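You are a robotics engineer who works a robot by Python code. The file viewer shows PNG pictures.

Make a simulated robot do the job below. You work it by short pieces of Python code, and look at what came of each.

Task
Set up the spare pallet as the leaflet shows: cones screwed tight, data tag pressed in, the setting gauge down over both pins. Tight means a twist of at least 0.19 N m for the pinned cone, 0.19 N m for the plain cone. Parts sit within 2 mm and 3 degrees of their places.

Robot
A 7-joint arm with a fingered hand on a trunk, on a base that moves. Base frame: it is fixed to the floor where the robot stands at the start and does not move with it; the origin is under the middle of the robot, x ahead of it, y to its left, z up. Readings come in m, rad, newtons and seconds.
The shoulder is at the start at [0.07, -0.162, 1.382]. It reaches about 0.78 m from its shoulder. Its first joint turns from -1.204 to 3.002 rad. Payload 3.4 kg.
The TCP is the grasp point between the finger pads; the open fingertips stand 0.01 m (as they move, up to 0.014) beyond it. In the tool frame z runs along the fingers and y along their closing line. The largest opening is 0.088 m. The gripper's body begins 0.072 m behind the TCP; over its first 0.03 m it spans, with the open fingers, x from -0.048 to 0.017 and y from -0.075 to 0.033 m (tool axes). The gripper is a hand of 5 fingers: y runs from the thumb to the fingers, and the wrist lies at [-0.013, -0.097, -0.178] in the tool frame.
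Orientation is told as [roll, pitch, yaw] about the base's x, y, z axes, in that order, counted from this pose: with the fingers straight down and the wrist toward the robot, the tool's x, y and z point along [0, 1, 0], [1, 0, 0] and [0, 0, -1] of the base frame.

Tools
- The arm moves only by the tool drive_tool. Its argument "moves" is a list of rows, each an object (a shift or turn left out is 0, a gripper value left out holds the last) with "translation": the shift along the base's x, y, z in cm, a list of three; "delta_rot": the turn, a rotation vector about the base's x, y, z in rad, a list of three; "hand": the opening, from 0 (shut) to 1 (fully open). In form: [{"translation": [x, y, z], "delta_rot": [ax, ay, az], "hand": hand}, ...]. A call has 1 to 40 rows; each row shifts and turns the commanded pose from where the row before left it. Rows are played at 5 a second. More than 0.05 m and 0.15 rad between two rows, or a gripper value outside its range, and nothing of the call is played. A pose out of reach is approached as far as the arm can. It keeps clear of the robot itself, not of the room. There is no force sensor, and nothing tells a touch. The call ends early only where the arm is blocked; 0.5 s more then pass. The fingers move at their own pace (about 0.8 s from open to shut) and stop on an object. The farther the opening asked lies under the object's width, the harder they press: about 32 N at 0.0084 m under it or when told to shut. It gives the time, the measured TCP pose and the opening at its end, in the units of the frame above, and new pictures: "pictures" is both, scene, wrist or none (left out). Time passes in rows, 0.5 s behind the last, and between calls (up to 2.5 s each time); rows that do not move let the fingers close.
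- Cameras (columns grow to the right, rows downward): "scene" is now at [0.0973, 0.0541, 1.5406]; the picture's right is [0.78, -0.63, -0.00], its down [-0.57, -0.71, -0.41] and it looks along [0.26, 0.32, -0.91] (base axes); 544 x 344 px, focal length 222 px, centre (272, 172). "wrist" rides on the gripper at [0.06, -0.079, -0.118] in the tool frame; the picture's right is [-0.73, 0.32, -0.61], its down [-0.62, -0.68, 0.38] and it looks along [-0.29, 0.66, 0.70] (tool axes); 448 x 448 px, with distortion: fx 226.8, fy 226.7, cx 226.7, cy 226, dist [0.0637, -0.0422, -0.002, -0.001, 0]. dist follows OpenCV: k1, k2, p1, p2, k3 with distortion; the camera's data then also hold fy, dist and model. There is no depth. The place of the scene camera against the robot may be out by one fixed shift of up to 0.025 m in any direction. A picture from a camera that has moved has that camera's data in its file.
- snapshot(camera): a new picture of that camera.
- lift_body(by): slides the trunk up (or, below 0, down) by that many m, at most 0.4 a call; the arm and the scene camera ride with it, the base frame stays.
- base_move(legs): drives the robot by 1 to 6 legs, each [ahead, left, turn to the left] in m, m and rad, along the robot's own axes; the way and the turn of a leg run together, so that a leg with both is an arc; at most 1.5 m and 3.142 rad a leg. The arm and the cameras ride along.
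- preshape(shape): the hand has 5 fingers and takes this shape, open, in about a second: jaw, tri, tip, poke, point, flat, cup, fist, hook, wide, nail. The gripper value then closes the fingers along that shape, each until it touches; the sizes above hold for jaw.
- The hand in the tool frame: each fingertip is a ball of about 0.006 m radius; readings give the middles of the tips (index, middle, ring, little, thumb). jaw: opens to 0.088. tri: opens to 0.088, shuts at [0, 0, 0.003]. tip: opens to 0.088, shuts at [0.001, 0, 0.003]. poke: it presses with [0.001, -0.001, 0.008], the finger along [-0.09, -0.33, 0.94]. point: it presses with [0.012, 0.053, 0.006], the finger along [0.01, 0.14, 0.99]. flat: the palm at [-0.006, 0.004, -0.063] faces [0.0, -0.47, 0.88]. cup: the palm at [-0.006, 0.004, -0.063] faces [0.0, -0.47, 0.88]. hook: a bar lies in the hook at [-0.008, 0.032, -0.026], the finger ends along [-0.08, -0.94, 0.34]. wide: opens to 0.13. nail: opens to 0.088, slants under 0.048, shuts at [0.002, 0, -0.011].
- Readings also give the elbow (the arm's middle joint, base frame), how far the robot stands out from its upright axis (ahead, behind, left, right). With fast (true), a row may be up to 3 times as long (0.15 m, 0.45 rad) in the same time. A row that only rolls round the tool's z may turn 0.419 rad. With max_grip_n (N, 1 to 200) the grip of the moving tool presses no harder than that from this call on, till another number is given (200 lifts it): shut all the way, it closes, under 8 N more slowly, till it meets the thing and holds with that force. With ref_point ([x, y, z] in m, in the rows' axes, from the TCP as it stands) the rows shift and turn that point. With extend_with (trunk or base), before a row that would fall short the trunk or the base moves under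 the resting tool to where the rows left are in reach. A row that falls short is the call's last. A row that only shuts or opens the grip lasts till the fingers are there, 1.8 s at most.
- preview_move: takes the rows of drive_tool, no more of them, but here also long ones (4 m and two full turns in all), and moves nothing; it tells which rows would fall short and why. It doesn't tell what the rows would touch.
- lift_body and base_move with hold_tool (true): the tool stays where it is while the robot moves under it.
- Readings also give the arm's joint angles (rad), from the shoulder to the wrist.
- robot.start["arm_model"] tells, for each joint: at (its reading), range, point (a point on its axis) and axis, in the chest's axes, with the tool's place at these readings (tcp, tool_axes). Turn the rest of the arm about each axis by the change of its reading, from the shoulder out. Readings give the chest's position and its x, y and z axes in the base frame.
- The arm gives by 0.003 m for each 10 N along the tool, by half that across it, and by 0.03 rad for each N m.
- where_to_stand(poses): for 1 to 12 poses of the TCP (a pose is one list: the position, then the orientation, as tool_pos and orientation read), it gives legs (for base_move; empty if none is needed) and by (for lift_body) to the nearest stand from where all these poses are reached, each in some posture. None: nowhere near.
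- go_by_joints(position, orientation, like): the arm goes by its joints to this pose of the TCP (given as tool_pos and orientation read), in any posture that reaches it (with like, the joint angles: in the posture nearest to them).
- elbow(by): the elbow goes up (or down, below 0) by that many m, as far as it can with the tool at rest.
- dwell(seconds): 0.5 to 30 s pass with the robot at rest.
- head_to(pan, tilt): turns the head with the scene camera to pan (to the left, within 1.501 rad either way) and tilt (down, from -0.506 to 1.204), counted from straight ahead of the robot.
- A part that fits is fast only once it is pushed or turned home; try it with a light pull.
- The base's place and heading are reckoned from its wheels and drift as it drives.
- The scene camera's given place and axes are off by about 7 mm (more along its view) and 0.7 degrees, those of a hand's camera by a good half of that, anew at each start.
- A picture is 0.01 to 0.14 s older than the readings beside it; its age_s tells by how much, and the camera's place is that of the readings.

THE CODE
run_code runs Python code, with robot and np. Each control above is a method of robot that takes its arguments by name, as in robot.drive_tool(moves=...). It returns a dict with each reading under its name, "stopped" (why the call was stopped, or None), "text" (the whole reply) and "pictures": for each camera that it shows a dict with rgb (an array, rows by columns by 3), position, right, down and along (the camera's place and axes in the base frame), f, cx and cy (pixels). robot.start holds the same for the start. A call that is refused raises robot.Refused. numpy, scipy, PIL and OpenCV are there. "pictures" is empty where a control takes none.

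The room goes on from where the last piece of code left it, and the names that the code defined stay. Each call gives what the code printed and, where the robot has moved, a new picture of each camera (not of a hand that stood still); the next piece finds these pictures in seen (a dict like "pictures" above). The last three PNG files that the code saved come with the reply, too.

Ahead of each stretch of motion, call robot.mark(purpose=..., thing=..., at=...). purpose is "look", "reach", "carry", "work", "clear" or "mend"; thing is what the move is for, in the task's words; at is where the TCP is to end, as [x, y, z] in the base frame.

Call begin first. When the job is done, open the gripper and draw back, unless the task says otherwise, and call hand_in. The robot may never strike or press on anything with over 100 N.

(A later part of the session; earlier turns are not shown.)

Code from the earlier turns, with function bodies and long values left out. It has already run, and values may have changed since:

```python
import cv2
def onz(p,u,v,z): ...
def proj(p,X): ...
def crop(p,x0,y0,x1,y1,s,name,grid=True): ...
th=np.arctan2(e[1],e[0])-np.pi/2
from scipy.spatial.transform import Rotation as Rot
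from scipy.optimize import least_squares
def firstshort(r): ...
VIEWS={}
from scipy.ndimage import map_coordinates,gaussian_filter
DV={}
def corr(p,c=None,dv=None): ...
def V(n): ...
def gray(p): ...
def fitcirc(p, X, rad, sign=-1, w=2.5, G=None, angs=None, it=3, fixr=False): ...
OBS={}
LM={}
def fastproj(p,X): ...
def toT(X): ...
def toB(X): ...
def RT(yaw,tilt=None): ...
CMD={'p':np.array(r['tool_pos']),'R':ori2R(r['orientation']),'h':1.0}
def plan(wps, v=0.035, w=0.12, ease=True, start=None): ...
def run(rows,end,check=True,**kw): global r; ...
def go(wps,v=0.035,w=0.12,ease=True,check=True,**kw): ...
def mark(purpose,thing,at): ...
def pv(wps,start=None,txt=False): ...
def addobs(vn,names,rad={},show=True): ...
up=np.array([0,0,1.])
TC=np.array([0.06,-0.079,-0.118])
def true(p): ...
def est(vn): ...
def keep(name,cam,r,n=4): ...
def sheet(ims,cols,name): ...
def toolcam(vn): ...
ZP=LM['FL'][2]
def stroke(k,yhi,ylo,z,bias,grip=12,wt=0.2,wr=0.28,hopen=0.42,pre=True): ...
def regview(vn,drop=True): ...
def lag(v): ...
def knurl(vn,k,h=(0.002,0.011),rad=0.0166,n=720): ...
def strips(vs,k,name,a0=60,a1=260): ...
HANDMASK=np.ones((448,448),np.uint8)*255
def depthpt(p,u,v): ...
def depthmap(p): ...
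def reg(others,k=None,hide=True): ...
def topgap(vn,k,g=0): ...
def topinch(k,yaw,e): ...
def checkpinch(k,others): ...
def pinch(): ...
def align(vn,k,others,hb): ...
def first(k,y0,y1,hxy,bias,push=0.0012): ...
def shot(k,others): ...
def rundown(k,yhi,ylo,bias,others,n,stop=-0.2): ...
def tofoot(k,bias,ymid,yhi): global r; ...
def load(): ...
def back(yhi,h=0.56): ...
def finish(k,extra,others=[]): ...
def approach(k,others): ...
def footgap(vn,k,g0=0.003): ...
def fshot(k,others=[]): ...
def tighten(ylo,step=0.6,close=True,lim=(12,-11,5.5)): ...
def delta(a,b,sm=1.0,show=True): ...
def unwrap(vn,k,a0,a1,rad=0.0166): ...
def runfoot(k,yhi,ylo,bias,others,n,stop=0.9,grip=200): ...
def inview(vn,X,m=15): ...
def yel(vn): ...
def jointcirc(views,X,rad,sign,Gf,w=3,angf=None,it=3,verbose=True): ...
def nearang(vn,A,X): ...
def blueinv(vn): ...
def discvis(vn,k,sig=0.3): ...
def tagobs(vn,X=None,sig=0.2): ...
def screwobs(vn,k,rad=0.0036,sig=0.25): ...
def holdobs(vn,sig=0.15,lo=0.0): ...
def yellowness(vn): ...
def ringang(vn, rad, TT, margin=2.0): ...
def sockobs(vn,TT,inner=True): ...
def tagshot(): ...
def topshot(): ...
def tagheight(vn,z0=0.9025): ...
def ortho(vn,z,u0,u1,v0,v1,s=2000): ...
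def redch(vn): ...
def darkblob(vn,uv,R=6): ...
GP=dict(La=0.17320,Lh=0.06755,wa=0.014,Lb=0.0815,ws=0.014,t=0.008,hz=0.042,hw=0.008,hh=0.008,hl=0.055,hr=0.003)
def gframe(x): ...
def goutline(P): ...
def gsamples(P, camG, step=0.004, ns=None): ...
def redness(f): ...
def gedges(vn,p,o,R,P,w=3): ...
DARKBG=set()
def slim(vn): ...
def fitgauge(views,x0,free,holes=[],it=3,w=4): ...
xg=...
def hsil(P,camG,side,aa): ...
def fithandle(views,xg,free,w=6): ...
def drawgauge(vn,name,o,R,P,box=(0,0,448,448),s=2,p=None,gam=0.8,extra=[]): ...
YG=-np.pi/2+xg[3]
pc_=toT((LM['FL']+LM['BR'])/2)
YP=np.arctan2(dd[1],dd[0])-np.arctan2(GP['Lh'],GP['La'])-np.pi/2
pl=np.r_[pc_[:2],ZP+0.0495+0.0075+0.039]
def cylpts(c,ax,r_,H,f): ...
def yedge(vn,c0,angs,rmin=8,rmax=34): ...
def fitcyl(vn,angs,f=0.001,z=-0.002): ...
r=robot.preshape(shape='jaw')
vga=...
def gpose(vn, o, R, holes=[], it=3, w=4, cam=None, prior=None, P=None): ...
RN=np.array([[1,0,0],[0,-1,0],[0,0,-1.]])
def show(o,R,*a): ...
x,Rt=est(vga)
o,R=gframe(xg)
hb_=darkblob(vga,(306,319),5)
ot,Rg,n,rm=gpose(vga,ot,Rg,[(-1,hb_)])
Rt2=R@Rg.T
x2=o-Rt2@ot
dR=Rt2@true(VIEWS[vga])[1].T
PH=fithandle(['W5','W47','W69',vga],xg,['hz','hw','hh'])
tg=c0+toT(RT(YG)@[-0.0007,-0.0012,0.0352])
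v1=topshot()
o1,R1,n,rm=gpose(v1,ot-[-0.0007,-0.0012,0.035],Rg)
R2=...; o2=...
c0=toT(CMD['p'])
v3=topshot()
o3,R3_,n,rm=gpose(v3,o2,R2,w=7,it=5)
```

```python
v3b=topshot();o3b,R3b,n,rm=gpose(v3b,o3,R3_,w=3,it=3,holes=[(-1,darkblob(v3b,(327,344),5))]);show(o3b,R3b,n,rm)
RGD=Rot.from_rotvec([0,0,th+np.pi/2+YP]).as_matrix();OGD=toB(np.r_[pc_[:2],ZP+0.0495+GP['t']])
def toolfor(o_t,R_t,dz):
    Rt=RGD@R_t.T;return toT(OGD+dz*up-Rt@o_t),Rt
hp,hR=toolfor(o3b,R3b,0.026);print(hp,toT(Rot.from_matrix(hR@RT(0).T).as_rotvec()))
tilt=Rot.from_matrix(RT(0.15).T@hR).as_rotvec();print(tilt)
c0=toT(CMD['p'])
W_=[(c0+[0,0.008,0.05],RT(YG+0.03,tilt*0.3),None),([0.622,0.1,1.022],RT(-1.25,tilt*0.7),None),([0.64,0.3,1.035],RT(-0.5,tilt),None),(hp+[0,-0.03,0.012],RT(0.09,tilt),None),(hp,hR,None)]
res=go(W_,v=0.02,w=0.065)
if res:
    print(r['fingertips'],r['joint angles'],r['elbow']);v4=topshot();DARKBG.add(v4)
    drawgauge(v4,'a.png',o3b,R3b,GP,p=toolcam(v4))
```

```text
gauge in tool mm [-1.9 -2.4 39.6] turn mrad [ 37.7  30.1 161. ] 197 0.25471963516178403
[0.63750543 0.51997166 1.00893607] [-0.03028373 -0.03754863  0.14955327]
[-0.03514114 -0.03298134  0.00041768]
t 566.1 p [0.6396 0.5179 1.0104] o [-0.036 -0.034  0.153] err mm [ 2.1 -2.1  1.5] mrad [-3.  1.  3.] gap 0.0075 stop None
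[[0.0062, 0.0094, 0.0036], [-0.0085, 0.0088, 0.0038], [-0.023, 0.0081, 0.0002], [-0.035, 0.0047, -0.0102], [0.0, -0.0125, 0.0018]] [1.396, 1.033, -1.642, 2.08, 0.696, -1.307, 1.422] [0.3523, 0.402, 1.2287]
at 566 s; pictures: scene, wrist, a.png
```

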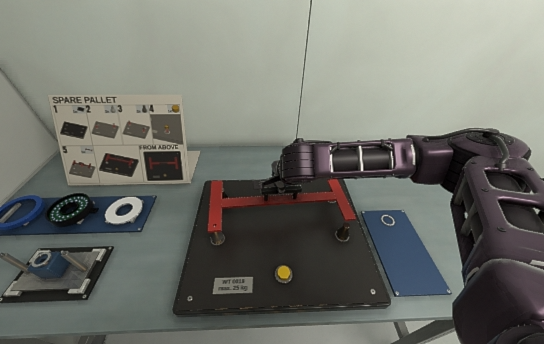

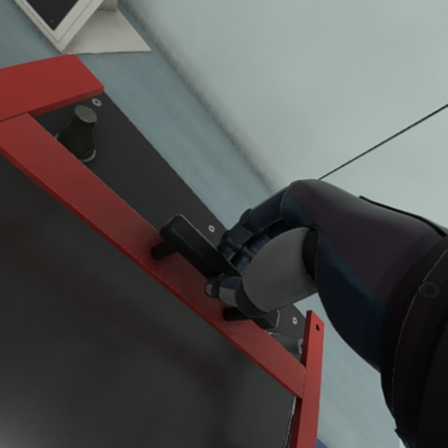

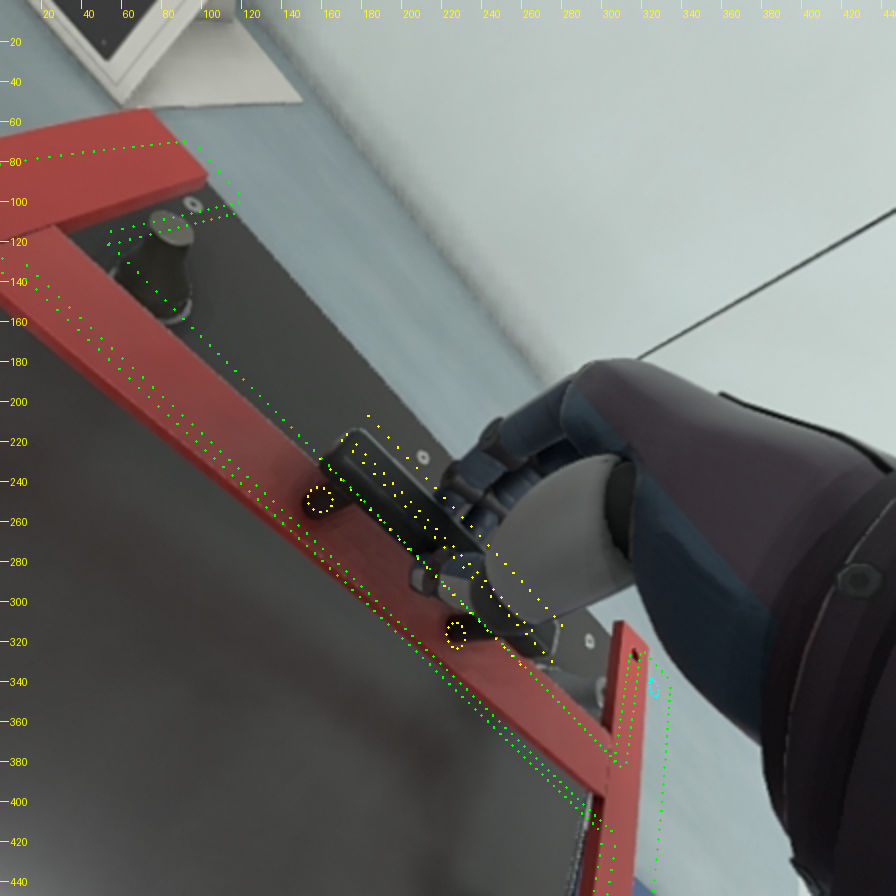

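```python
def pnp(vn,o,R,pts):
    p={k:x for k,x in toolcam(vn).items() if k not in('rgb','f32')};X=np.array([[a,b,0] for (a,b),uv in pts]);U=np.array([uv for _,uv in pts])
    so=least_squares(lambda y:(fastproj(p,o+y[:3]*1e-3+X@(R@Rot.from_rotvec(y[3:]*1e-3).as_matrix()).T)-U).ravel(),np.zeros(6));print(so.fun.round(1))
    return o+so.x[:3]*1e-3,R@Rot.from_rotvec(so.x[3:]*1e-3).as_matrix()
La,wa,Lb,ws,Lh=[GP[k] for k in('La','wa','Lb','ws','Lh')]
o4,R4=pnp(v4,o3b,R3b,[((La+wa,-Lb),(74.5,53.5)),((La-wa,-Lb),(103,86.5)),((La-wa,-ws),(26,113)),((-La,-Lh),(317,327)),((-La+wa,-Lb),(310.5,310)),((-La-wa,-Lb),(323.5,322.5)),((-La+wa,ws),(301.5,397.5))]);show(o4,R4)
hb_=darkblob(v4,(317,327),5)
o4,R4,n,rm=gpose(v4,o4,R4,[(-1,hb_)],w=3,it=4);show(o4,R4,n,rm)
addobs(v4,['sBL','sBM','sBR']);regview(v4);x,Rt=est(v4);print('est-cmd',toT(x-CMD['p'])*1e3,lag(v4))
def report(vn,o,R):
    x,Rt=est(vn);ow,Rw=x+Rt@o,Rt@R;print('gauge - goal mm',(toT(ow-OGD)*1e3).round(1),'turn mrad (table)',(toT(Rot.from_matrix(Rw@RGD.T).as_rotvec())*1e3).round(1))
    for k,a,b in(('FL',1,1),('BR',-1,-1),('BL',1,-1),('FR',-1,1)):print('  ',k,'underside - cone top',(toT(ow+Rw@[a*La,b*Lh,-GP['t']]-LM[k]-0.0492*up)*1e3).round(1))
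    return ow,Rw
ow,Rw=report(v4,o4,R4)
drawgauge(v4,'a.png',ow,Rw,GP,extra=[(LM['BL']+0.0492*up,0.009),(LM['BL'],.0192),(LM['BR'],.0192),(LM['BR']+0.0492*up,.009)]+[(LM[k],0.004) for k in('sBL','sBM','sBR')],s=2.5)
```

```text
[-2.  -0.4  1.6  1.1  0.4 -0.6 -0.4  0.   0.3 -1.   0.6  0.8 -0.5  0.1]
gauge in tool mm [-0.9 -2.5 40.8] turn mrad [19.5 84.4 66.4]
gauge in tool mm [-1.5 -3.1 40. ] turn mrad [18.2 88.  63.3] 298 0.13186221705869486
W129 sBL [ 96.3 102.4] -> [ 96.21 101.85]
W129 sBM [211.3 228.5] -> [211.14 228.18]
W129 sBR [294.3 320.3] -> [294.38 320.23]
est-cmd [ 1.66594919 -0.57600528 -0.35121506] [-3.1  1.5  2.9]
gauge - goal mm [ 0.9 -0.5 25.2] turn mrad (table) [ 54.3 -12.3 101.8]
   FL underside - cone top [-16.4  -7.9  33.6]
   BR underside - cone top [18.4  7.6 16.9]
   BL underside - cone top [-17.    5.8  35.5]
   FR underside - cone top [18.9 -5.9 15. ]
at 566 s; pictures: a.png
```

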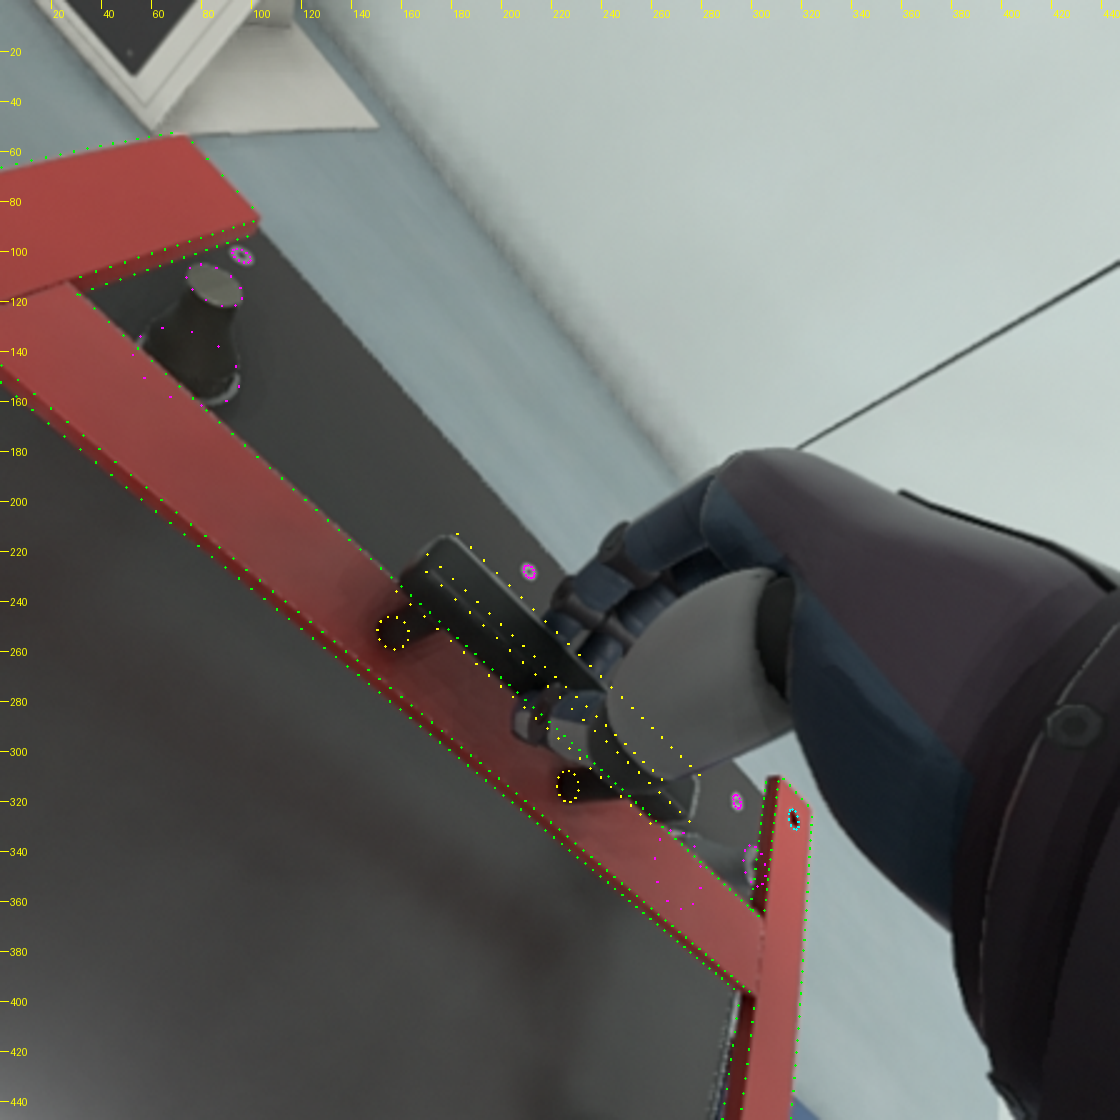

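```python
def correct(vn,o,R,dz,tiltu=0.0,**kw):
    x,Rt=est(vn);ow,Rw=x+Rt@o,Rt@R;Rd=Rot.from_rotvec(toB([tiltu,0,0])).as_matrix()@RGD;dR=Rd@Rw.T
    xn=OGD+dz*up+dR@(x-ow);return toT(CMD['p']+xn-x),dR@CMD['R']
hp,hR=correct(v4,o4,R4,0.0175,0.008);print(hp,toT(CMD['p']))
print(pv([(hp,hR),(hp-[0,0,0.02],hR)],txt=True))
def gshot(o,R,w=8):
    vn=topshot();DARKBG.add(vn)
    o,R,n,rm=gpose(vn,o,R,w=w,it=6)
    hl=[]
    try:
        u0=proj(toolcam(vn),o+R@[-La,-Lh,0])[0];hb=darkblob(vn,u0,5);print('hole pred',u0.round(1),hb.round(1))
        if np.linalg.norm(hb-u0)<2:hl=[(-1,hb)]
    except Exception as e:print(e)
    o,R,n,rm=gpose(vn,o,R,hl,w=2.5,it=2);show(o,R,n,round(rm,2))
    return vn,o,R
def gview(vn,o,R,names):
    addobs(vn,names);regview(vn);x,Rt=est(vn);print('est-cmd',(toT(x-CMD['p'])*1e3).round(1),lag(vn));ow,Rw=report(vn,o,R)
    drawgauge(vn,'a.png',ow,Rw,GP,extra=[(LM['BL']+0.0492*up,0.009),(LM['BL'],.0192),(LM['BR'],.0192),(LM['BR']+0.0492*up,.009)]+[(LM[k],0.004) for k in('sBL','sBM','sBR')],s=2.5);return ow,Rw
res=go([(hp,hR,None)],v=0.002,w=0.02)
if res:
    print(r['fingertips'],r['joint angles']);v5,o5,R5=gshot(o4,R4);ow,Rw=gview(v5,o5,R5,[])
```

```text
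[0.63752303 0.52215171 1.00100968] [0.63750543 0.51997166 1.00893607]
(None, 'every row is in reach\nfingertips at the last pose, as now bent (base frame): [[0.415, 0.725, 0.979], [0.421, 0.711, 0.98], [0.426, 0.698, 0.983], [0.427, 0.687, 0.996], [0.397, 0.71, 0.98]]')
t 568.0 p [0.6397 0.5208 1.0013] o [-0.076 -0.018  0.056] err mm [ 2.1 -1.4  0.3] mrad [ 2. -0.  7.] gap 0.0075 stop None
[[0.0061, 0.0099, 0.0033], [-0.0085, 0.0088, 0.0038], [-0.023, 0.0081, 0.0002], [-0.035, 0.0047, -0.0102], [0.0009, -0.0137, 0.0017]] [1.534, 0.949, -1.848, 2.049, 0.717, -1.351, 1.588]
hole pred [317.2 331.2] [317.3 330.9]
gauge in tool mm [-1.1 -3.  40. ] turn mrad [14.6 89.1 88.2] 309 0.23
Traceback (most recent call last):
  File "code164", line 17, in gview
    addobs(vn,names);regview(vn);x,Rt=est(vn);print('est-cmd',(toT(x-CMD['p'])*1e3).round(1),lag(vn));ow,Rw=report(vn,o,R)
                     ~~~~~~~^^^^
  File "code73", line 6, in regview
    so=least_squares(lambda d:np.r_[((fastproj(corr(slim,None,d*1e-3),L)-UV)/SG).ravel(),d*1e-3/(SIGV*VIEWS[vn].get('sig',1))],np.zeros(6),loss='soft_l1',f_scale=2)
  File "code73", line 6, in <lambda>
    so=least_squares(lambda d:np.r_[((fastproj(corr(slim,None,d*1e-3),L)-UV)/SG).ravel(),d*1e-3/(SIGV*VIEWS[vn].get('sig',1))],np.zeros(6),loss='soft_l1',f_scale=2)
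                                      ~~~~~~~~^^^^^^^^^^^^^^^^^^^^^^^^^^
  File "code13", line 58, in fastproj
    X=X-p['position'];z=X@p['along'];x=X@p['right']/z;y=X@p['down']/z
      ~^~~~~~~~~~~~~~
ValueError: operands could not be broadcast together with shapes (0,) (3,)
at 568 s; pictures: scene, wrist
```

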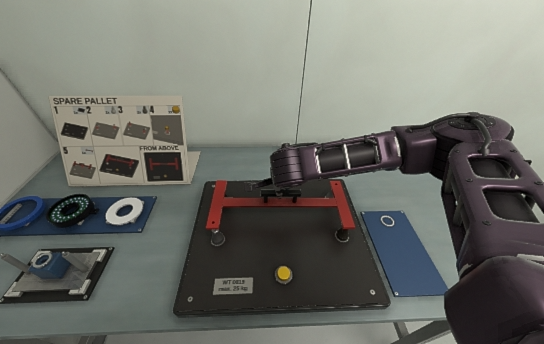

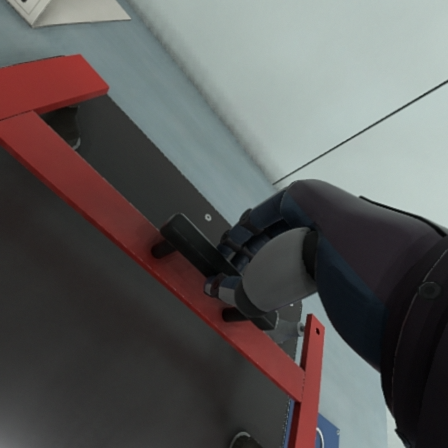

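```python
def regbg(a,b):
    global HANDMASK
    H0=HANDMASK;m=np.zeros((448,448),np.uint8)
    for v_ in(a,b):m|=(redness(VIEWS[v_]['f32'])>18).astype(np.uint8)
    m=cv2.morphologyEx(m,cv2.MORPH_OPEN,np.ones((3,3),np.uint8));m[205:345,140:290]=1;m[90:170,35:105]=1;m[310:370,255:330]=1;m[420:,215:275]=1
    HANDMASK=(H0*(1-m)).astype(H0.dtype)
    try:d=delta(a,b)
    finally:HANDMASK=H0
    xa,Ra=est(a);setpose(b,xa+toB(d[:3])*1e-3,Rot.from_rotvec(toB(d[3:])*1e-3).as_matrix()@Ra)
def setpose(vn,x,R):
    dR=R@true(VIEWS[vn])[1].T;DV[vn]=np.r_[x+R@TC-np.array(VIEWS[vn]['position']),Rot.from_matrix(dR).as_rotvec()]
ow,Rw=report(v5,o5,R5)
regbg(v4,v5);x,Rt=est(v5);print('est-cmd',(toT(x-CMD['p'])*1e3).round(1),lag(v5));ow,Rw=report(v5,o5,R5)
EX=lambda:[(LM['BL']+0.0492*up,0.009),(LM['BL'],.0192),(LM['BR'],.0192),(LM['FR'],.0192),(LM['BR']+0.0492*up,.009),(LM['BR']+0.057*up,.004),(LM['FL']+0.0492*up,.009),(LM['FL']+0.057*up,.004)]+[(LM[k],0.004) for k in('sBL','sBM','sBR')]
sheet([drawgauge(v5,'a.png',ow,Rw,GP,(255,285,335,365),8,extra=EX()),drawgauge(v5,'a.png',ow,Rw,GP,(30,70,120,160),7,extra=EX()),drawgauge(v5,'a.png',ow,Rw,GP,(180,190,240,250),8,extra=EX()),drawgauge(v5,'a.png',ow,Rw,GP,(215,388,305,448),7,extra=EX())],2,'a.png')
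keep('S30','scene',r);DV['S30']=np.zeros(6);VIEWS['S30']['sig']=3
addobs('S30',['sFL','sFR','sBL']);crop(V('S30'),195,170,365,260,8,'b.png')
```

```text
gauge - goal mm [-0.8 -0.  17.9] turn mrad (table) [ 10.8  -8.3 -21.4]
   FL underside - cone top [ 3.   1.5 19.3]
   BR underside - cone top [-4.4 -1.4 16.5]
   BL underside - cone top [ 3.  -1.4 20.3]
   FR underside - cone top [-4.3  1.7 15.5]
W129 -> W130 shift in tool mm [ 1.86 -1.08  7.19] turn mrad (table axes) [-44.01   9.15 -97.87] sd [0.06 0.16 0.16 0.21 0.55 0.39] n 6194 rms 0.0098
est-cmd [ 0.6 -1.3  0.3] [-0.8 -1.6  6.7]
gauge - goal mm [-0.9 -0.2 18. ] turn mrad (table) [ 11.6  -8.1 -20.8]
   FL underside - cone top [ 2.8  1.2 19.6]
   BR underside - cone top [-4.4 -1.5 16.5]
   BL underside - cone top [ 2.8 -1.6 20.6]
   FR underside - cone top [-4.3  1.5 15.5]
S30 sFL [189.7 298.7] -> [189.77 298.66]
S30 sFR [372.1 291.7] -> [372.1  291.72]
S30 sBL [213.2 185.6] -> [213.04 185.53]
at 568 s; pictures: a.png, b.png
```

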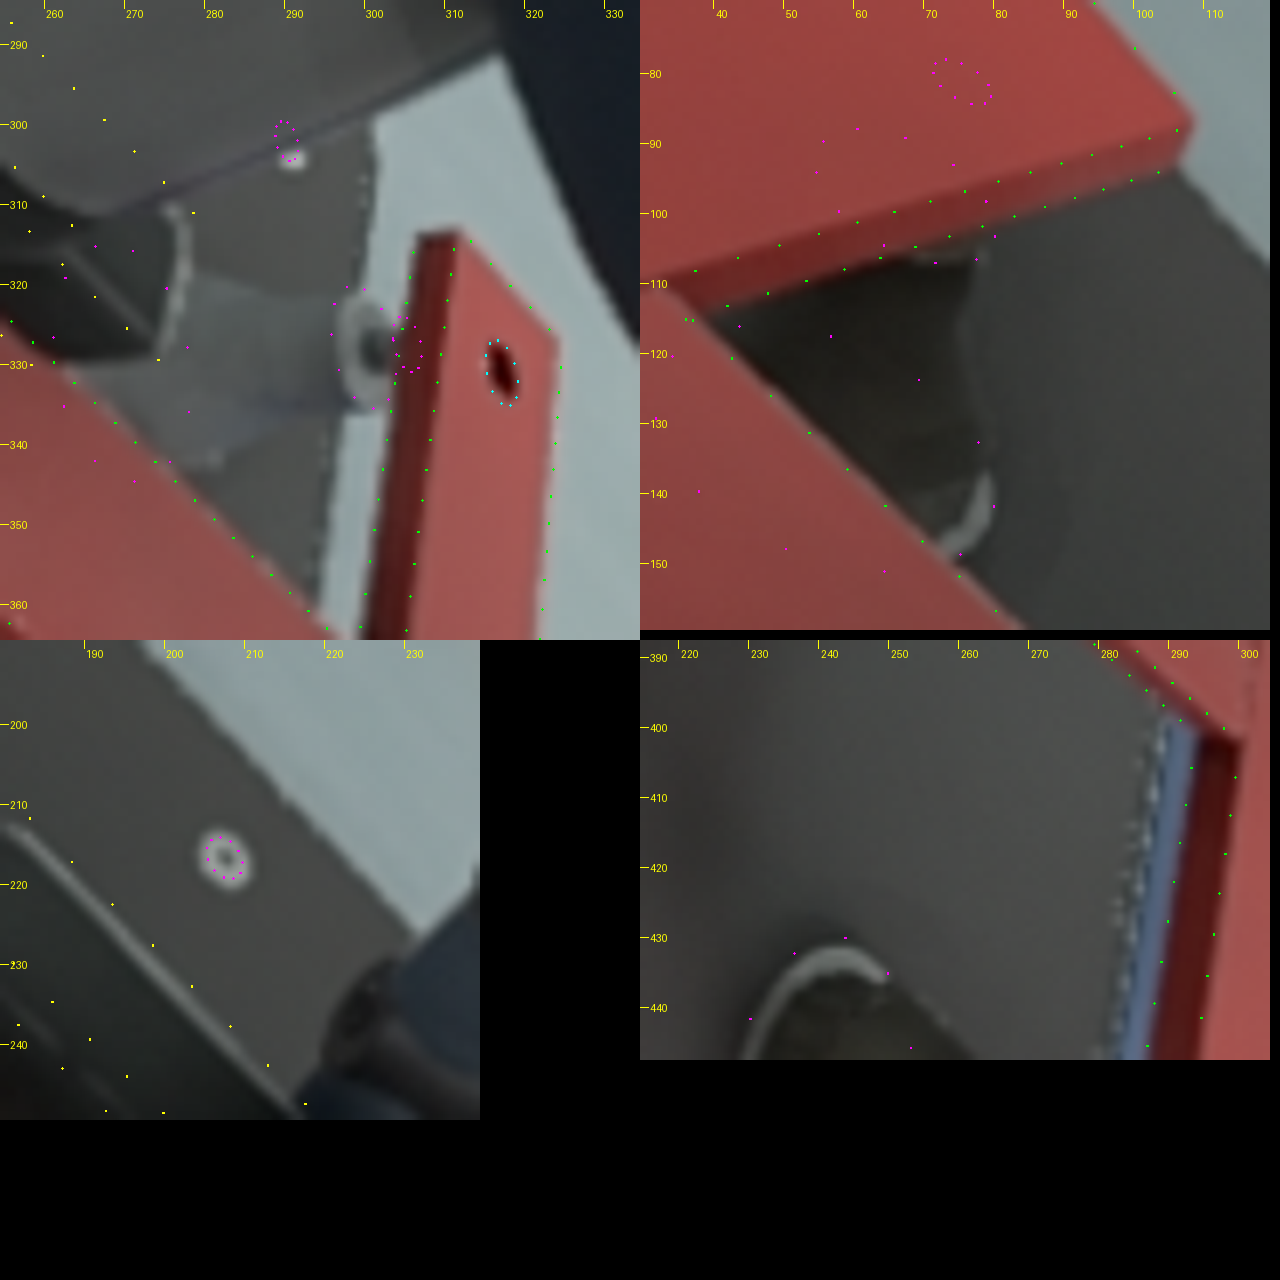

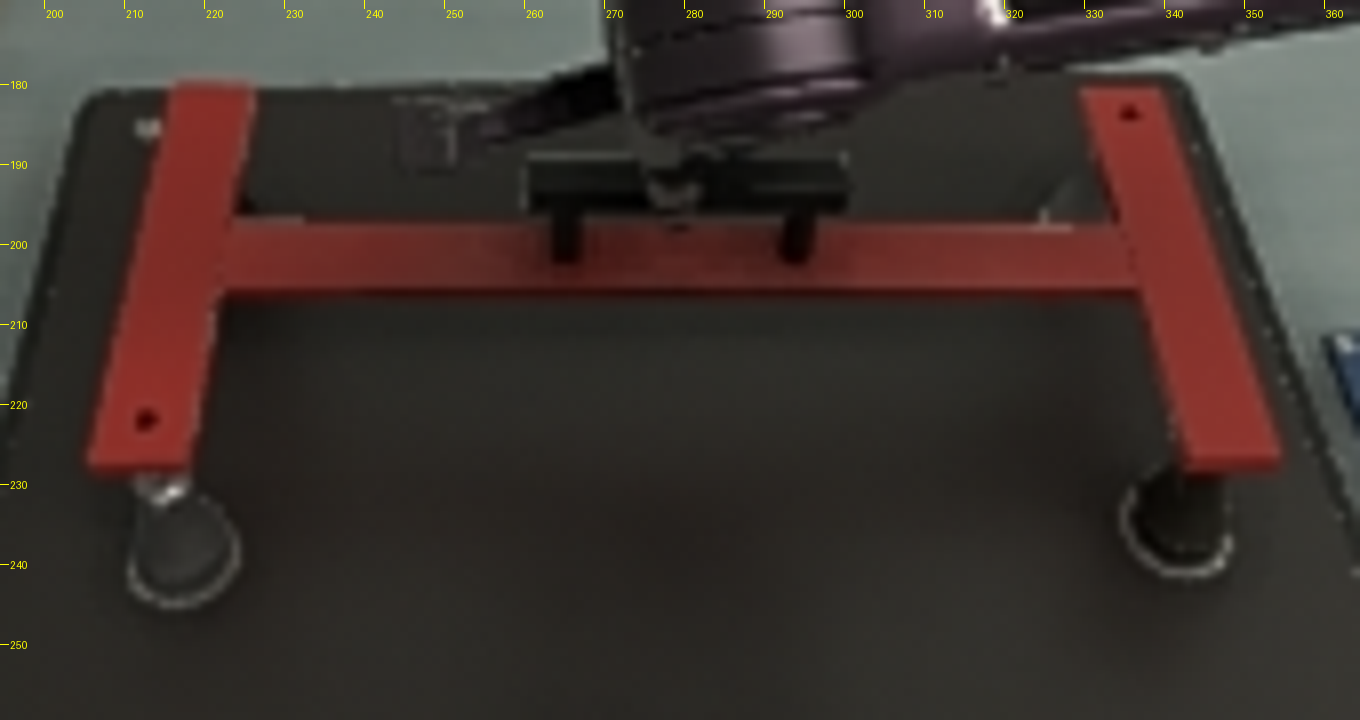

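```python
def arcdata(vn,X,rad,test,sign=-1,w=2.5):
    p=V(vn);G=gray(VIEWS[vn]);A=np.linspace(0,2*np.pi,90,endpoint=False);ring=lambda A:X+rad*np.stack([np.cos(A),np.sin(A),0*A],1)
    uv=proj(p,ring(A));tn=proj(p,ring(A+.01))-uv;n=np.stack([tn[:,1],-tn[:,0]],1);n/=np.linalg.norm(n,axis=1)[:,None];n*=np.sign(((uv-proj(p,X))*n).sum(1))[:,None]
    s=np.arange(-w,w+.01,.125);pts=uv[:,None]+n[:,None]*s[None,:,None];f=lambda d:map_coordinates(G,[pts[...,1]+d*n[:,1:2],pts[...,0]+d*n[:,0:1]],order=3,mode='nearest')
    g=sign*(f(.5)-f(-.5));i=g.argmax(1);e=pts[np.arange(len(A)),i];RD=gaussian_filter(redness(VIEWS[vn]['f32']),1.2)
    ok=(i>0)&(i<len(s)-1)&(g.max(1)>7)&(e>2).all(1)&(e<445).all(1)&test(uv[:,0],uv[:,1])&(map_coordinates(RD,e.T[::-1],order=1,mode='nearest')<8)
    return ring(A)[ok],e[ok],n[ok]
def regarcs(vn,specs,blobs):
    for it in range(2):
        D=[arcdata(vn,*s_) for s_ in specs];addobs(vn,blobs,show=False);B=[(LM[k],OBS.pop((vn,k))[0]) for k in blobs if (vn,k) in OBS];sl={k:x for k,x in VIEWS[vn].items() if k not in('rgb','f32')};d0=DV0[vn]
        def res(d,split=False):
            p=corr(sl,None,d*1e-3);out=[((fastproj(p,X)-e)*n).sum(1)/0.7 for X,e,n in D if len(X)]+[(fastproj(p,X[None])[0]-uv)/0.25 for X,uv in B]+[(d*1e-3-d0)/np.r_[[.0008]*3,[.003]*3]]
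            return out if split else np.concatenate(out)
        so=least_squares(res,DV[vn]*1e3,loss='soft_l1',f_scale=1.5);DV[vn]=so.x*1e-3
    print([(len(q),round(float(np.median(np.abs(q))),2)) for q in res(so.x,True)])
DV0={v5:DV[v5].copy()}
def specs(vn):
    c=proj(V(vn),LM['BR']+0.0492*up)[0];cf=proj(V(vn),LM['FR'])[0];cb=proj(V(vn),LM['BL'])[0]
    return [(LM['BR']+0.0492*up,0.0088,lambda u,v:(u<c[0]+0.5)&(v<c[1]+5.5)),(LM['FR'],0.0192,lambda u,v:(u<cf[0]+2)&(v<cf[1])),(LM['BL'],0.0192,lambda u,v:(u>cb[0])&(v>cb[1]+4))]
regarcs(v5,specs(v5),['sBM']);x,Rt=est(v5);print('est-cmd',(toT(x-CMD['p'])*1e3).round(1),lag(v5));ow,Rw=report(v5,o5,R5)
def scenecheck(sn,ow,Rw):
    for k in('sFL','sFR'):addobs(sn,[k],show=False)
    for k in('FL','FR'):
        p=V(sn);A=np.linspace(0,2*np.pi,72,endpoint=False);c=p['position']-LM[k];a=np.arctan2(c[1],c[0]);f=fitcirc(p,LM[k],0.0195,w=1.5,fixr=True,angs=A[np.cos(A-a)>-0.1]);OBS[sn,k]=(f['uv'],0.2)
    regview(sn);p=V(sn)
    for k,sg in(('FL',1),('BR',-1)):
        X=ow+Rw@[sg*La,sg*Lh,0];u0=proj(p,X)[0];hb=darkblob(sn,u0,3);print('  scene',k,u0.round(2),hb.round(2),'hole - pin mm',(toT(onz(p,*hb,X[2])-LM[k])[:2]*1e3).round(1))
scenecheck('S30',ow,Rw)
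```

```text
[(34, 0.19), (16, 0.11), (12, 0.14), (2, 0.33), (6, 0.34)]
est-cmd [ 1.4 -1.4 -0.4] [ 0.6 -1.8  7.5]
gauge - goal mm [-0.1 -0.2 17.4] turn mrad (table) [ 12.9  -8.3 -20.1]
   FL underside - cone top [ 3.5  1.2 19.1]
   BR underside - cone top [-3.5 -1.5 15.6]
   BL underside - cone top [ 3.4 -1.5 20.1]
   FR underside - cone top [-3.4  1.4 14.6]
  scene FL [212.63 222.45] [212.76 222.07] hole - pin mm [4.5 0.9]
  scene BR [335.73 184.11] [335.75 183.64] hole - pin mm [-1.6 -2.1]
at 568 s; pictures: none, as the robot has not moved
```

```python
hp,hR=correct(v5,o5,R5,0.014,0.005);hp=hp+[-0.0003,0.0002,0]
res=go([(hp,hR,None)],v=0.001,w=0.005)
def gcheck(prev,o,R):
    vn,o,R=gshot(o,R,w=5);regbg(prev,vn);DV0[vn]=DV[vn].copy();regarcs(vn,specs(vn),['sBM']);x,Rt=est(vn);print('est-cmd',(toT(x-CMD['p'])*1e3).round(1),lag(vn));ow,Rw=report(vn,o,R)
    sn='S'+vn;keep(sn,'scene',r);DV[sn]=np.zeros(6);VIEWS[sn]['sig']=3
    try:scenecheck(sn,ow,Rw)
    except Exception as e:print('scene',e)
    crop(V(sn),195,170,365,260,7,'b.png');drawgauge(vn,'a.png',ow,Rw,GP,(255,285,335,365),9,extra=EX())
    return vn,o,R
if res:print(r['fingertips']);v6,o6,R6=gcheck(v5,o5,R5)
```

```text
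t 569.7 p [0.6391 0.5216 0.9989] o [-0.088 -0.007  0.071] err mm [ 1.6 -1.3  1.3] mrad [-3.  2.  1.] gap 0.0075 stop None
[[0.0063, 0.0094, 0.0042], [-0.0085, 0.0088, 0.0038], [-0.023, 0.0081, 0.0002], [-0.035, 0.0047, -0.0102], [0.0009, -0.0137, 0.0017]]
hole pred [318.3 331.6] [318.4 331.4]
gauge in tool mm [-1.4 -3.1 40.1] turn mrad [12.9 82.7 90.1] 312 0.14
W130 -> W131 shift in tool mm [ 1.23 -0.44  2.63] turn mrad (table axes) [-10.48  11.07  16.45] sd [0.05 0.08 0.09 0.14 0.26 0.19] n 8638 rms 0.006
[(34, 0.44), (15, 0.13), (19, 0.05), (2, 0.39), (6, 0.13)]
est-cmd [ 0.7 -1.1  0.4] [-1.4  1.1  3.9]
gauge - goal mm [-1.1  0.  14.7] turn mrad (table) [-3.4  0.9 -5.5]
   FL underside - cone top [-0.2  0.4 14.2]
   BR underside - cone top [-2.1 -0.4 15.2]
   BL underside - cone top [-0.2 -0.3 14. ]
   FR underside - cone top [-2.   0.5 15.4]
  scene FL [212.85 223.86] [212.83 223.31] hole - pin mm [1.4 0.7]
  scene BR [335.44 183.01] [335.39 182.8 ] hole - pin mm [-1.2 -0.4]
at 570 s; pictures: scene, wrist, b.png, a.png
```

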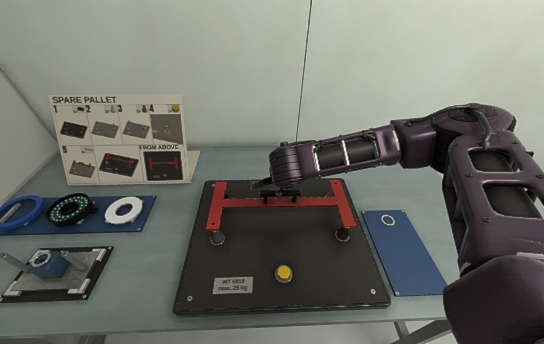

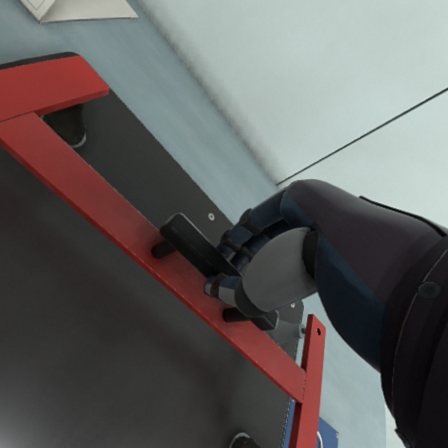

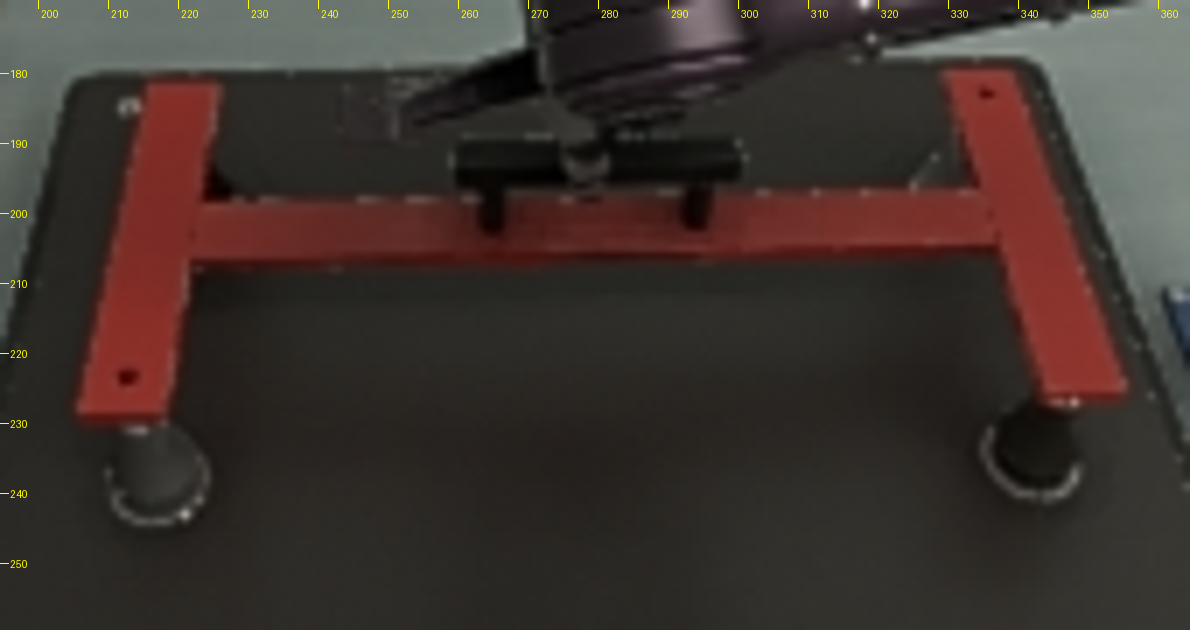

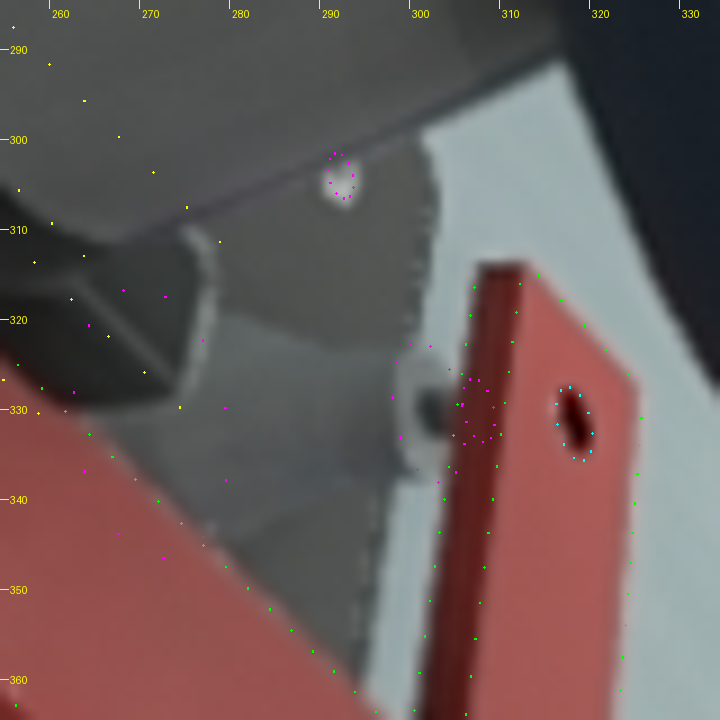

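```python
c0=toT(CMD['p']);hR=Rot.from_rotvec([0,0,0.0065]).as_matrix()@CMD['R']
res=go([(c0+[0.0007,0,-0.002],hR,None),(c0+[0.0007,0,-0.0152],hR,None)],v=0.0012,w=0.003)
if res:print(r['fingertips']);v7,o7,R7=gcheck(v6,o6,R6)
```

```text
t 573.1 p [0.6398 0.5203 0.985 ] o [-0.083 -0.007  0.079] err mm [ 1.6 -2.7  2.6] mrad [2. 2. 3.] gap 0.0075 stop None
[[0.0063, 0.0094, 0.0042], [-0.0085, 0.0088, 0.0038], [-0.023, 0.0081, 0.0002], [-0.035, 0.0047, -0.0102], [0.0009, -0.0137, 0.0017]]
hole pred [318.1 331.6] [317.2 331. ]
gauge in tool mm [-1.6 -2.9 39.9] turn mrad [10.7 87.2 90.6] 313 0.23
W131 -> W132 shift in tool mm [ 0.96  0.35 13.04] turn mrad (table axes) [2.01 0.95 7.79] sd [0.06 0.12 0.11 0.24 0.47 0.27] n 7737 rms 0.0096
[(10, 0.09), (25, 0.16), (2, 0.24), (6, 0.15)]
est-cmd [ 0.9 -1.3  2.2] [1.4 1.8 5.2]
gauge - goal mm [-0.1 -0.2  1.5] turn mrad (table) [ 3.9 -0.5  2. ]
   FL underside - cone top [-0.4 -0.3  2.2]
   BR underside - cone top [ 0.3 -0.1  0.8]
   BL underside - cone top [-0.4  0.   2.2]
   FR underside - cone top [ 0.3 -0.2  0.8]
  scene FL [213.75 226.51] [213.1  227.03] hole - pin mm [-1.9  1.2]
  scene BR [334.13 185.65] [333.74 185.48] hole - pin mm [1.  0.9]
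at 573 s; pictures: scene, wrist, b.png, a.png
```

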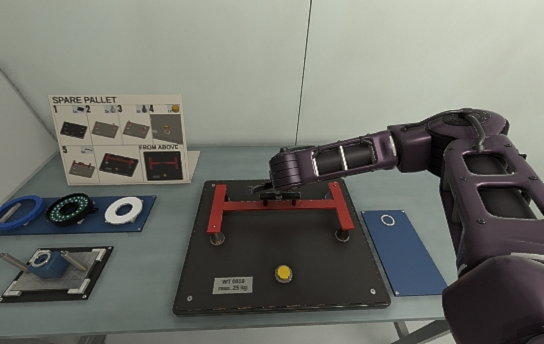

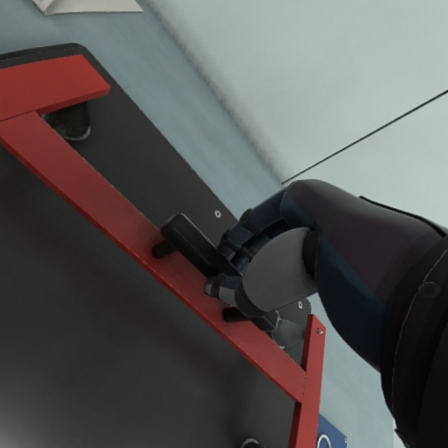

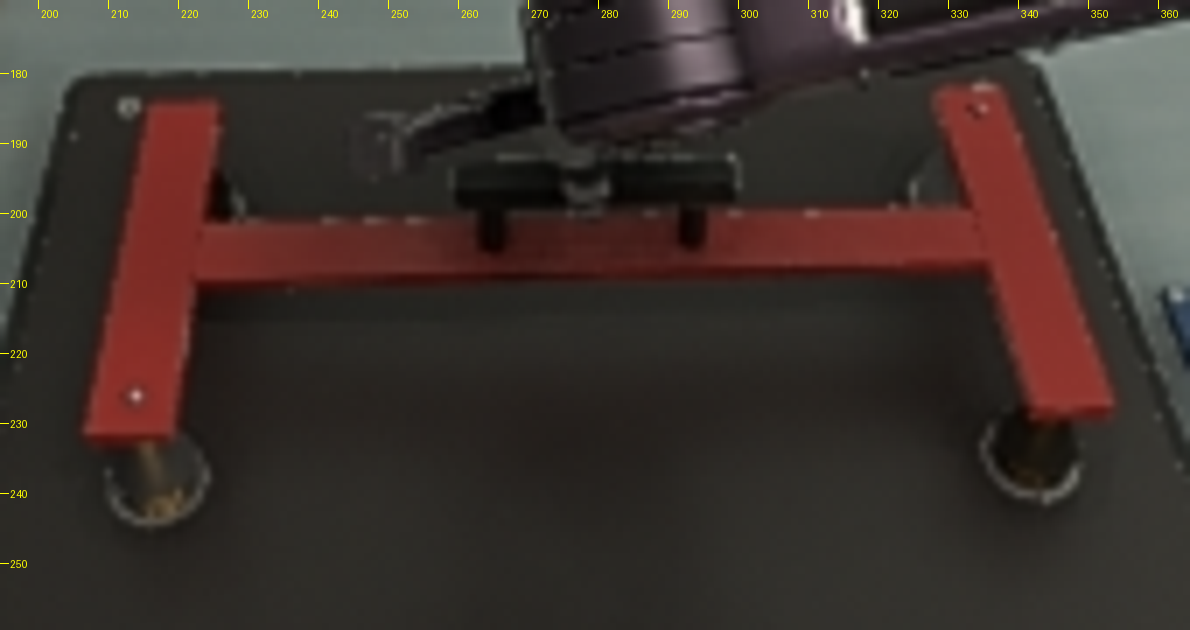

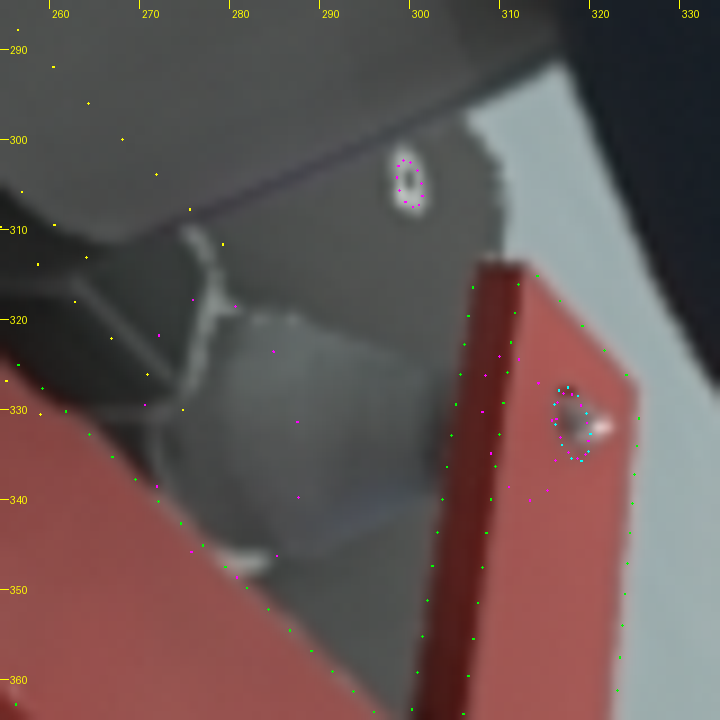

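```python
c0=toT(CMD['p'])
run([{'translation':[0,0,-0.08]},{'translation':[0,0,-0.07]},{'translation':[0,0,0]},{'hand':0.5}],{'p':CMD['p']-0.0015*up,'h':0.5})
print(r['fingertips'])
v8,o8,R8=gcheck(v7,o7,R7)
```

```text
t 575.0 p [0.6392 0.5201 0.9826] o [-0.085 -0.005  0.08 ] err mm [ 0.9 -2.8  1.7] mrad [-0.  4.  4.] gap 0.0431 stop None
[[0.0056, 0.0287, 0.004], [-0.0091, 0.0281, 0.0029], [-0.0233, 0.0281, -0.0009], [-0.0361, 0.0306, -0.0091], [-0.0005, -0.0293, 0.0027]]
hole pred [319.3 331.2] [318.8 331.3]
gauge in tool mm [-1.  -2.8 37.9] turn mrad [ 9.6 87.9 90.7] 289 0.13
W132 -> W133 shift in tool mm [-0.7  -0.68  1.71] turn mrad (table axes) [-0.5   1.32  0.64] sd [0.08 0.13 0.15 0.24 0.41 0.33] n 8591 rms 0.0055
[(12, 0.17), (25, 0.16), (2, 0.2), (6, 0.16)]
est-cmd [ 0.5 -2.2  1.7] [0.7 2.7 6.5]
gauge - goal mm [-0.5 -0.4  1.6] turn mrad (table) [ 4.1 -0.7  3.2]
   FL underside - cone top [-1.1 -0.5  2.3]
   BR underside - cone top [ 0.1 -0.2  0.9]
   BL underside - cone top [-1.  -0.1  2.3]
   FR underside - cone top [ 0.1 -0.4  0.9]
  scene FL [213.94 226.73] [214.33 226.35] hole - pin mm [ 0.  -1.4]
  scene BR [334.16 185.64] [332.21 181.66] hole - pin mm [17.2  1.6]
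at 575 s; pictures: scene, wrist, b.png, a.png
```

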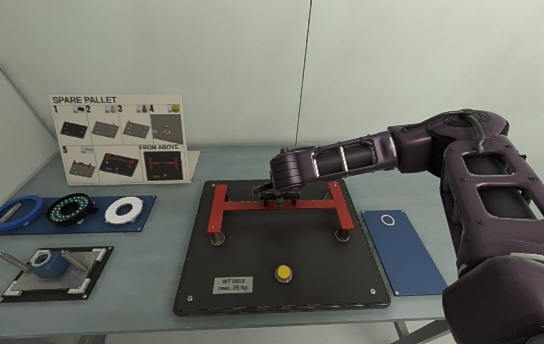

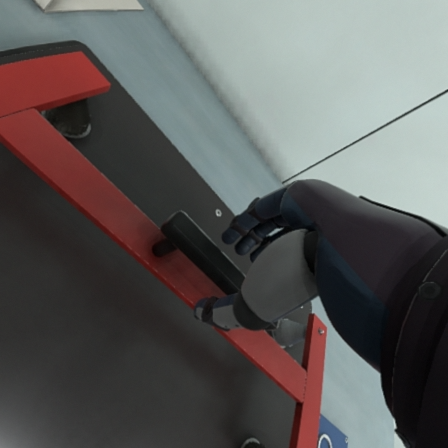

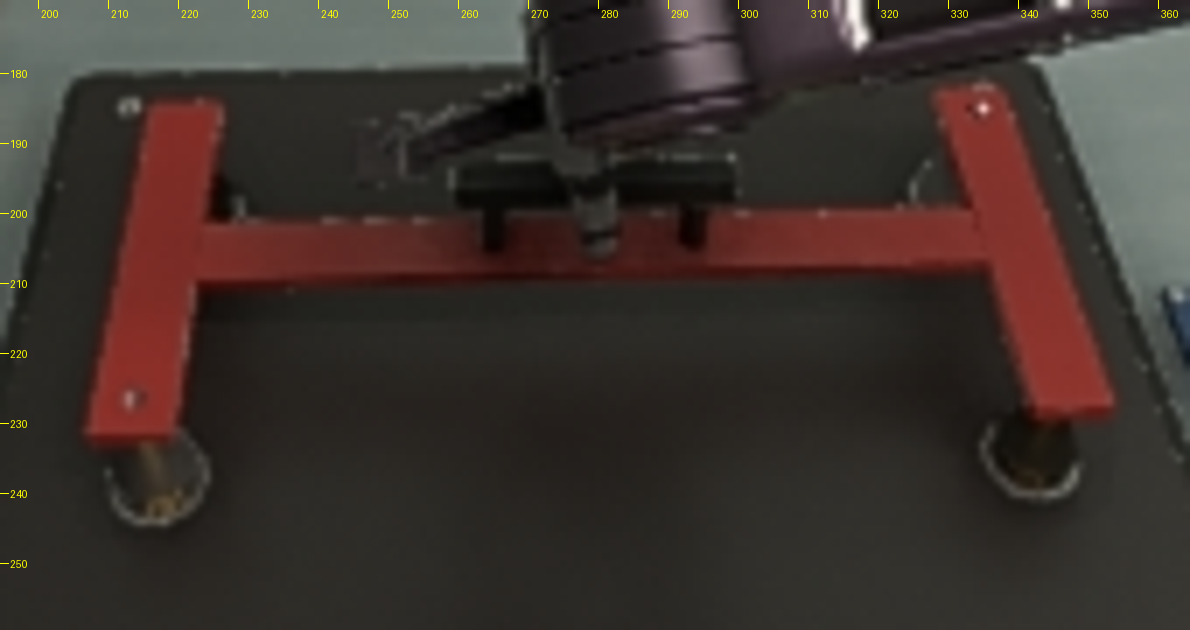

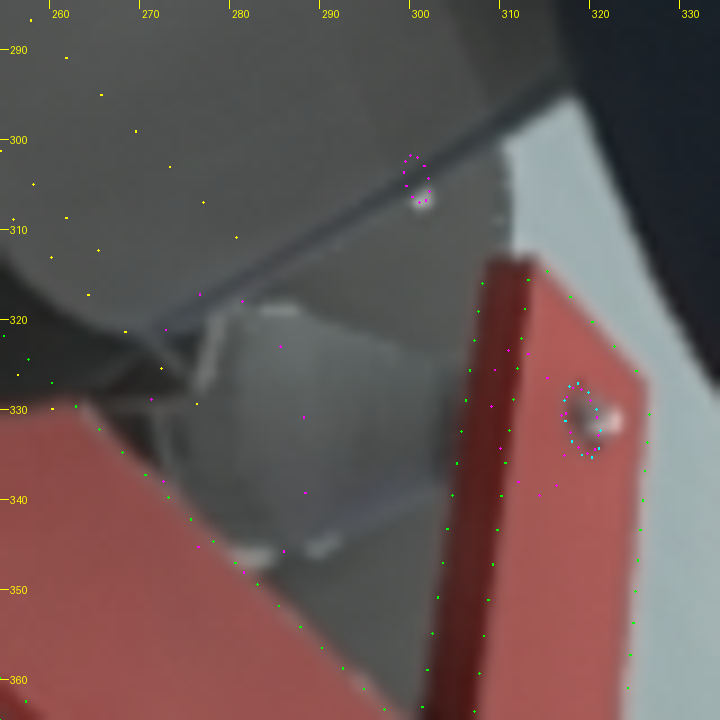

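```python
c0=toT(CMD['p']);R0=CMD['R']
for fin,y in(([0.60,0.50,1.09],1.1),([0.62,0.50,1.08],1.0),([0.64,0.50,1.08],0.9)):
    W_=[(c0+[0,0,0.035],R0,0.6),(np.array(fin),y,1.0)]
    rows,end=plan(W_,v=0.02,w=0.12)
    if not firstshort(robot.preview_move(moves=rows)):break
print(fin,y);mark('clear','setting gauge',fin)
res=run(rows,end)
v9=topshot();DARKBG.add(v9);print(r['joint angles'])
drawgauge(v9,'a.png',OGD+0.001*up,RGD,GP,s=2.5,extra=EX()+[(LM['FL'],.0192)])
keep('S31','scene',r);DV['S31']=np.zeros(6);VIEWS['S31']['sig']=3;crop(V('S31'),160,150,410,325,5,'b.png')
```

```text
[0.6, 0.5, 1.09] 1.1
t 578.8 p [0.6017 0.4971 1.0908] o [-1.000e-03  1.000e-03  1.101e+00] err mm [ 1.7 -2.9  0.8] mrad [-1. -0.  1.] gap 0.0876 stop None
[1.957, 1.272, -1.97, 2.03, 1.649, -0.853, 0.01]
at 579 s; pictures: scene, wrist, a.png, b.png
```

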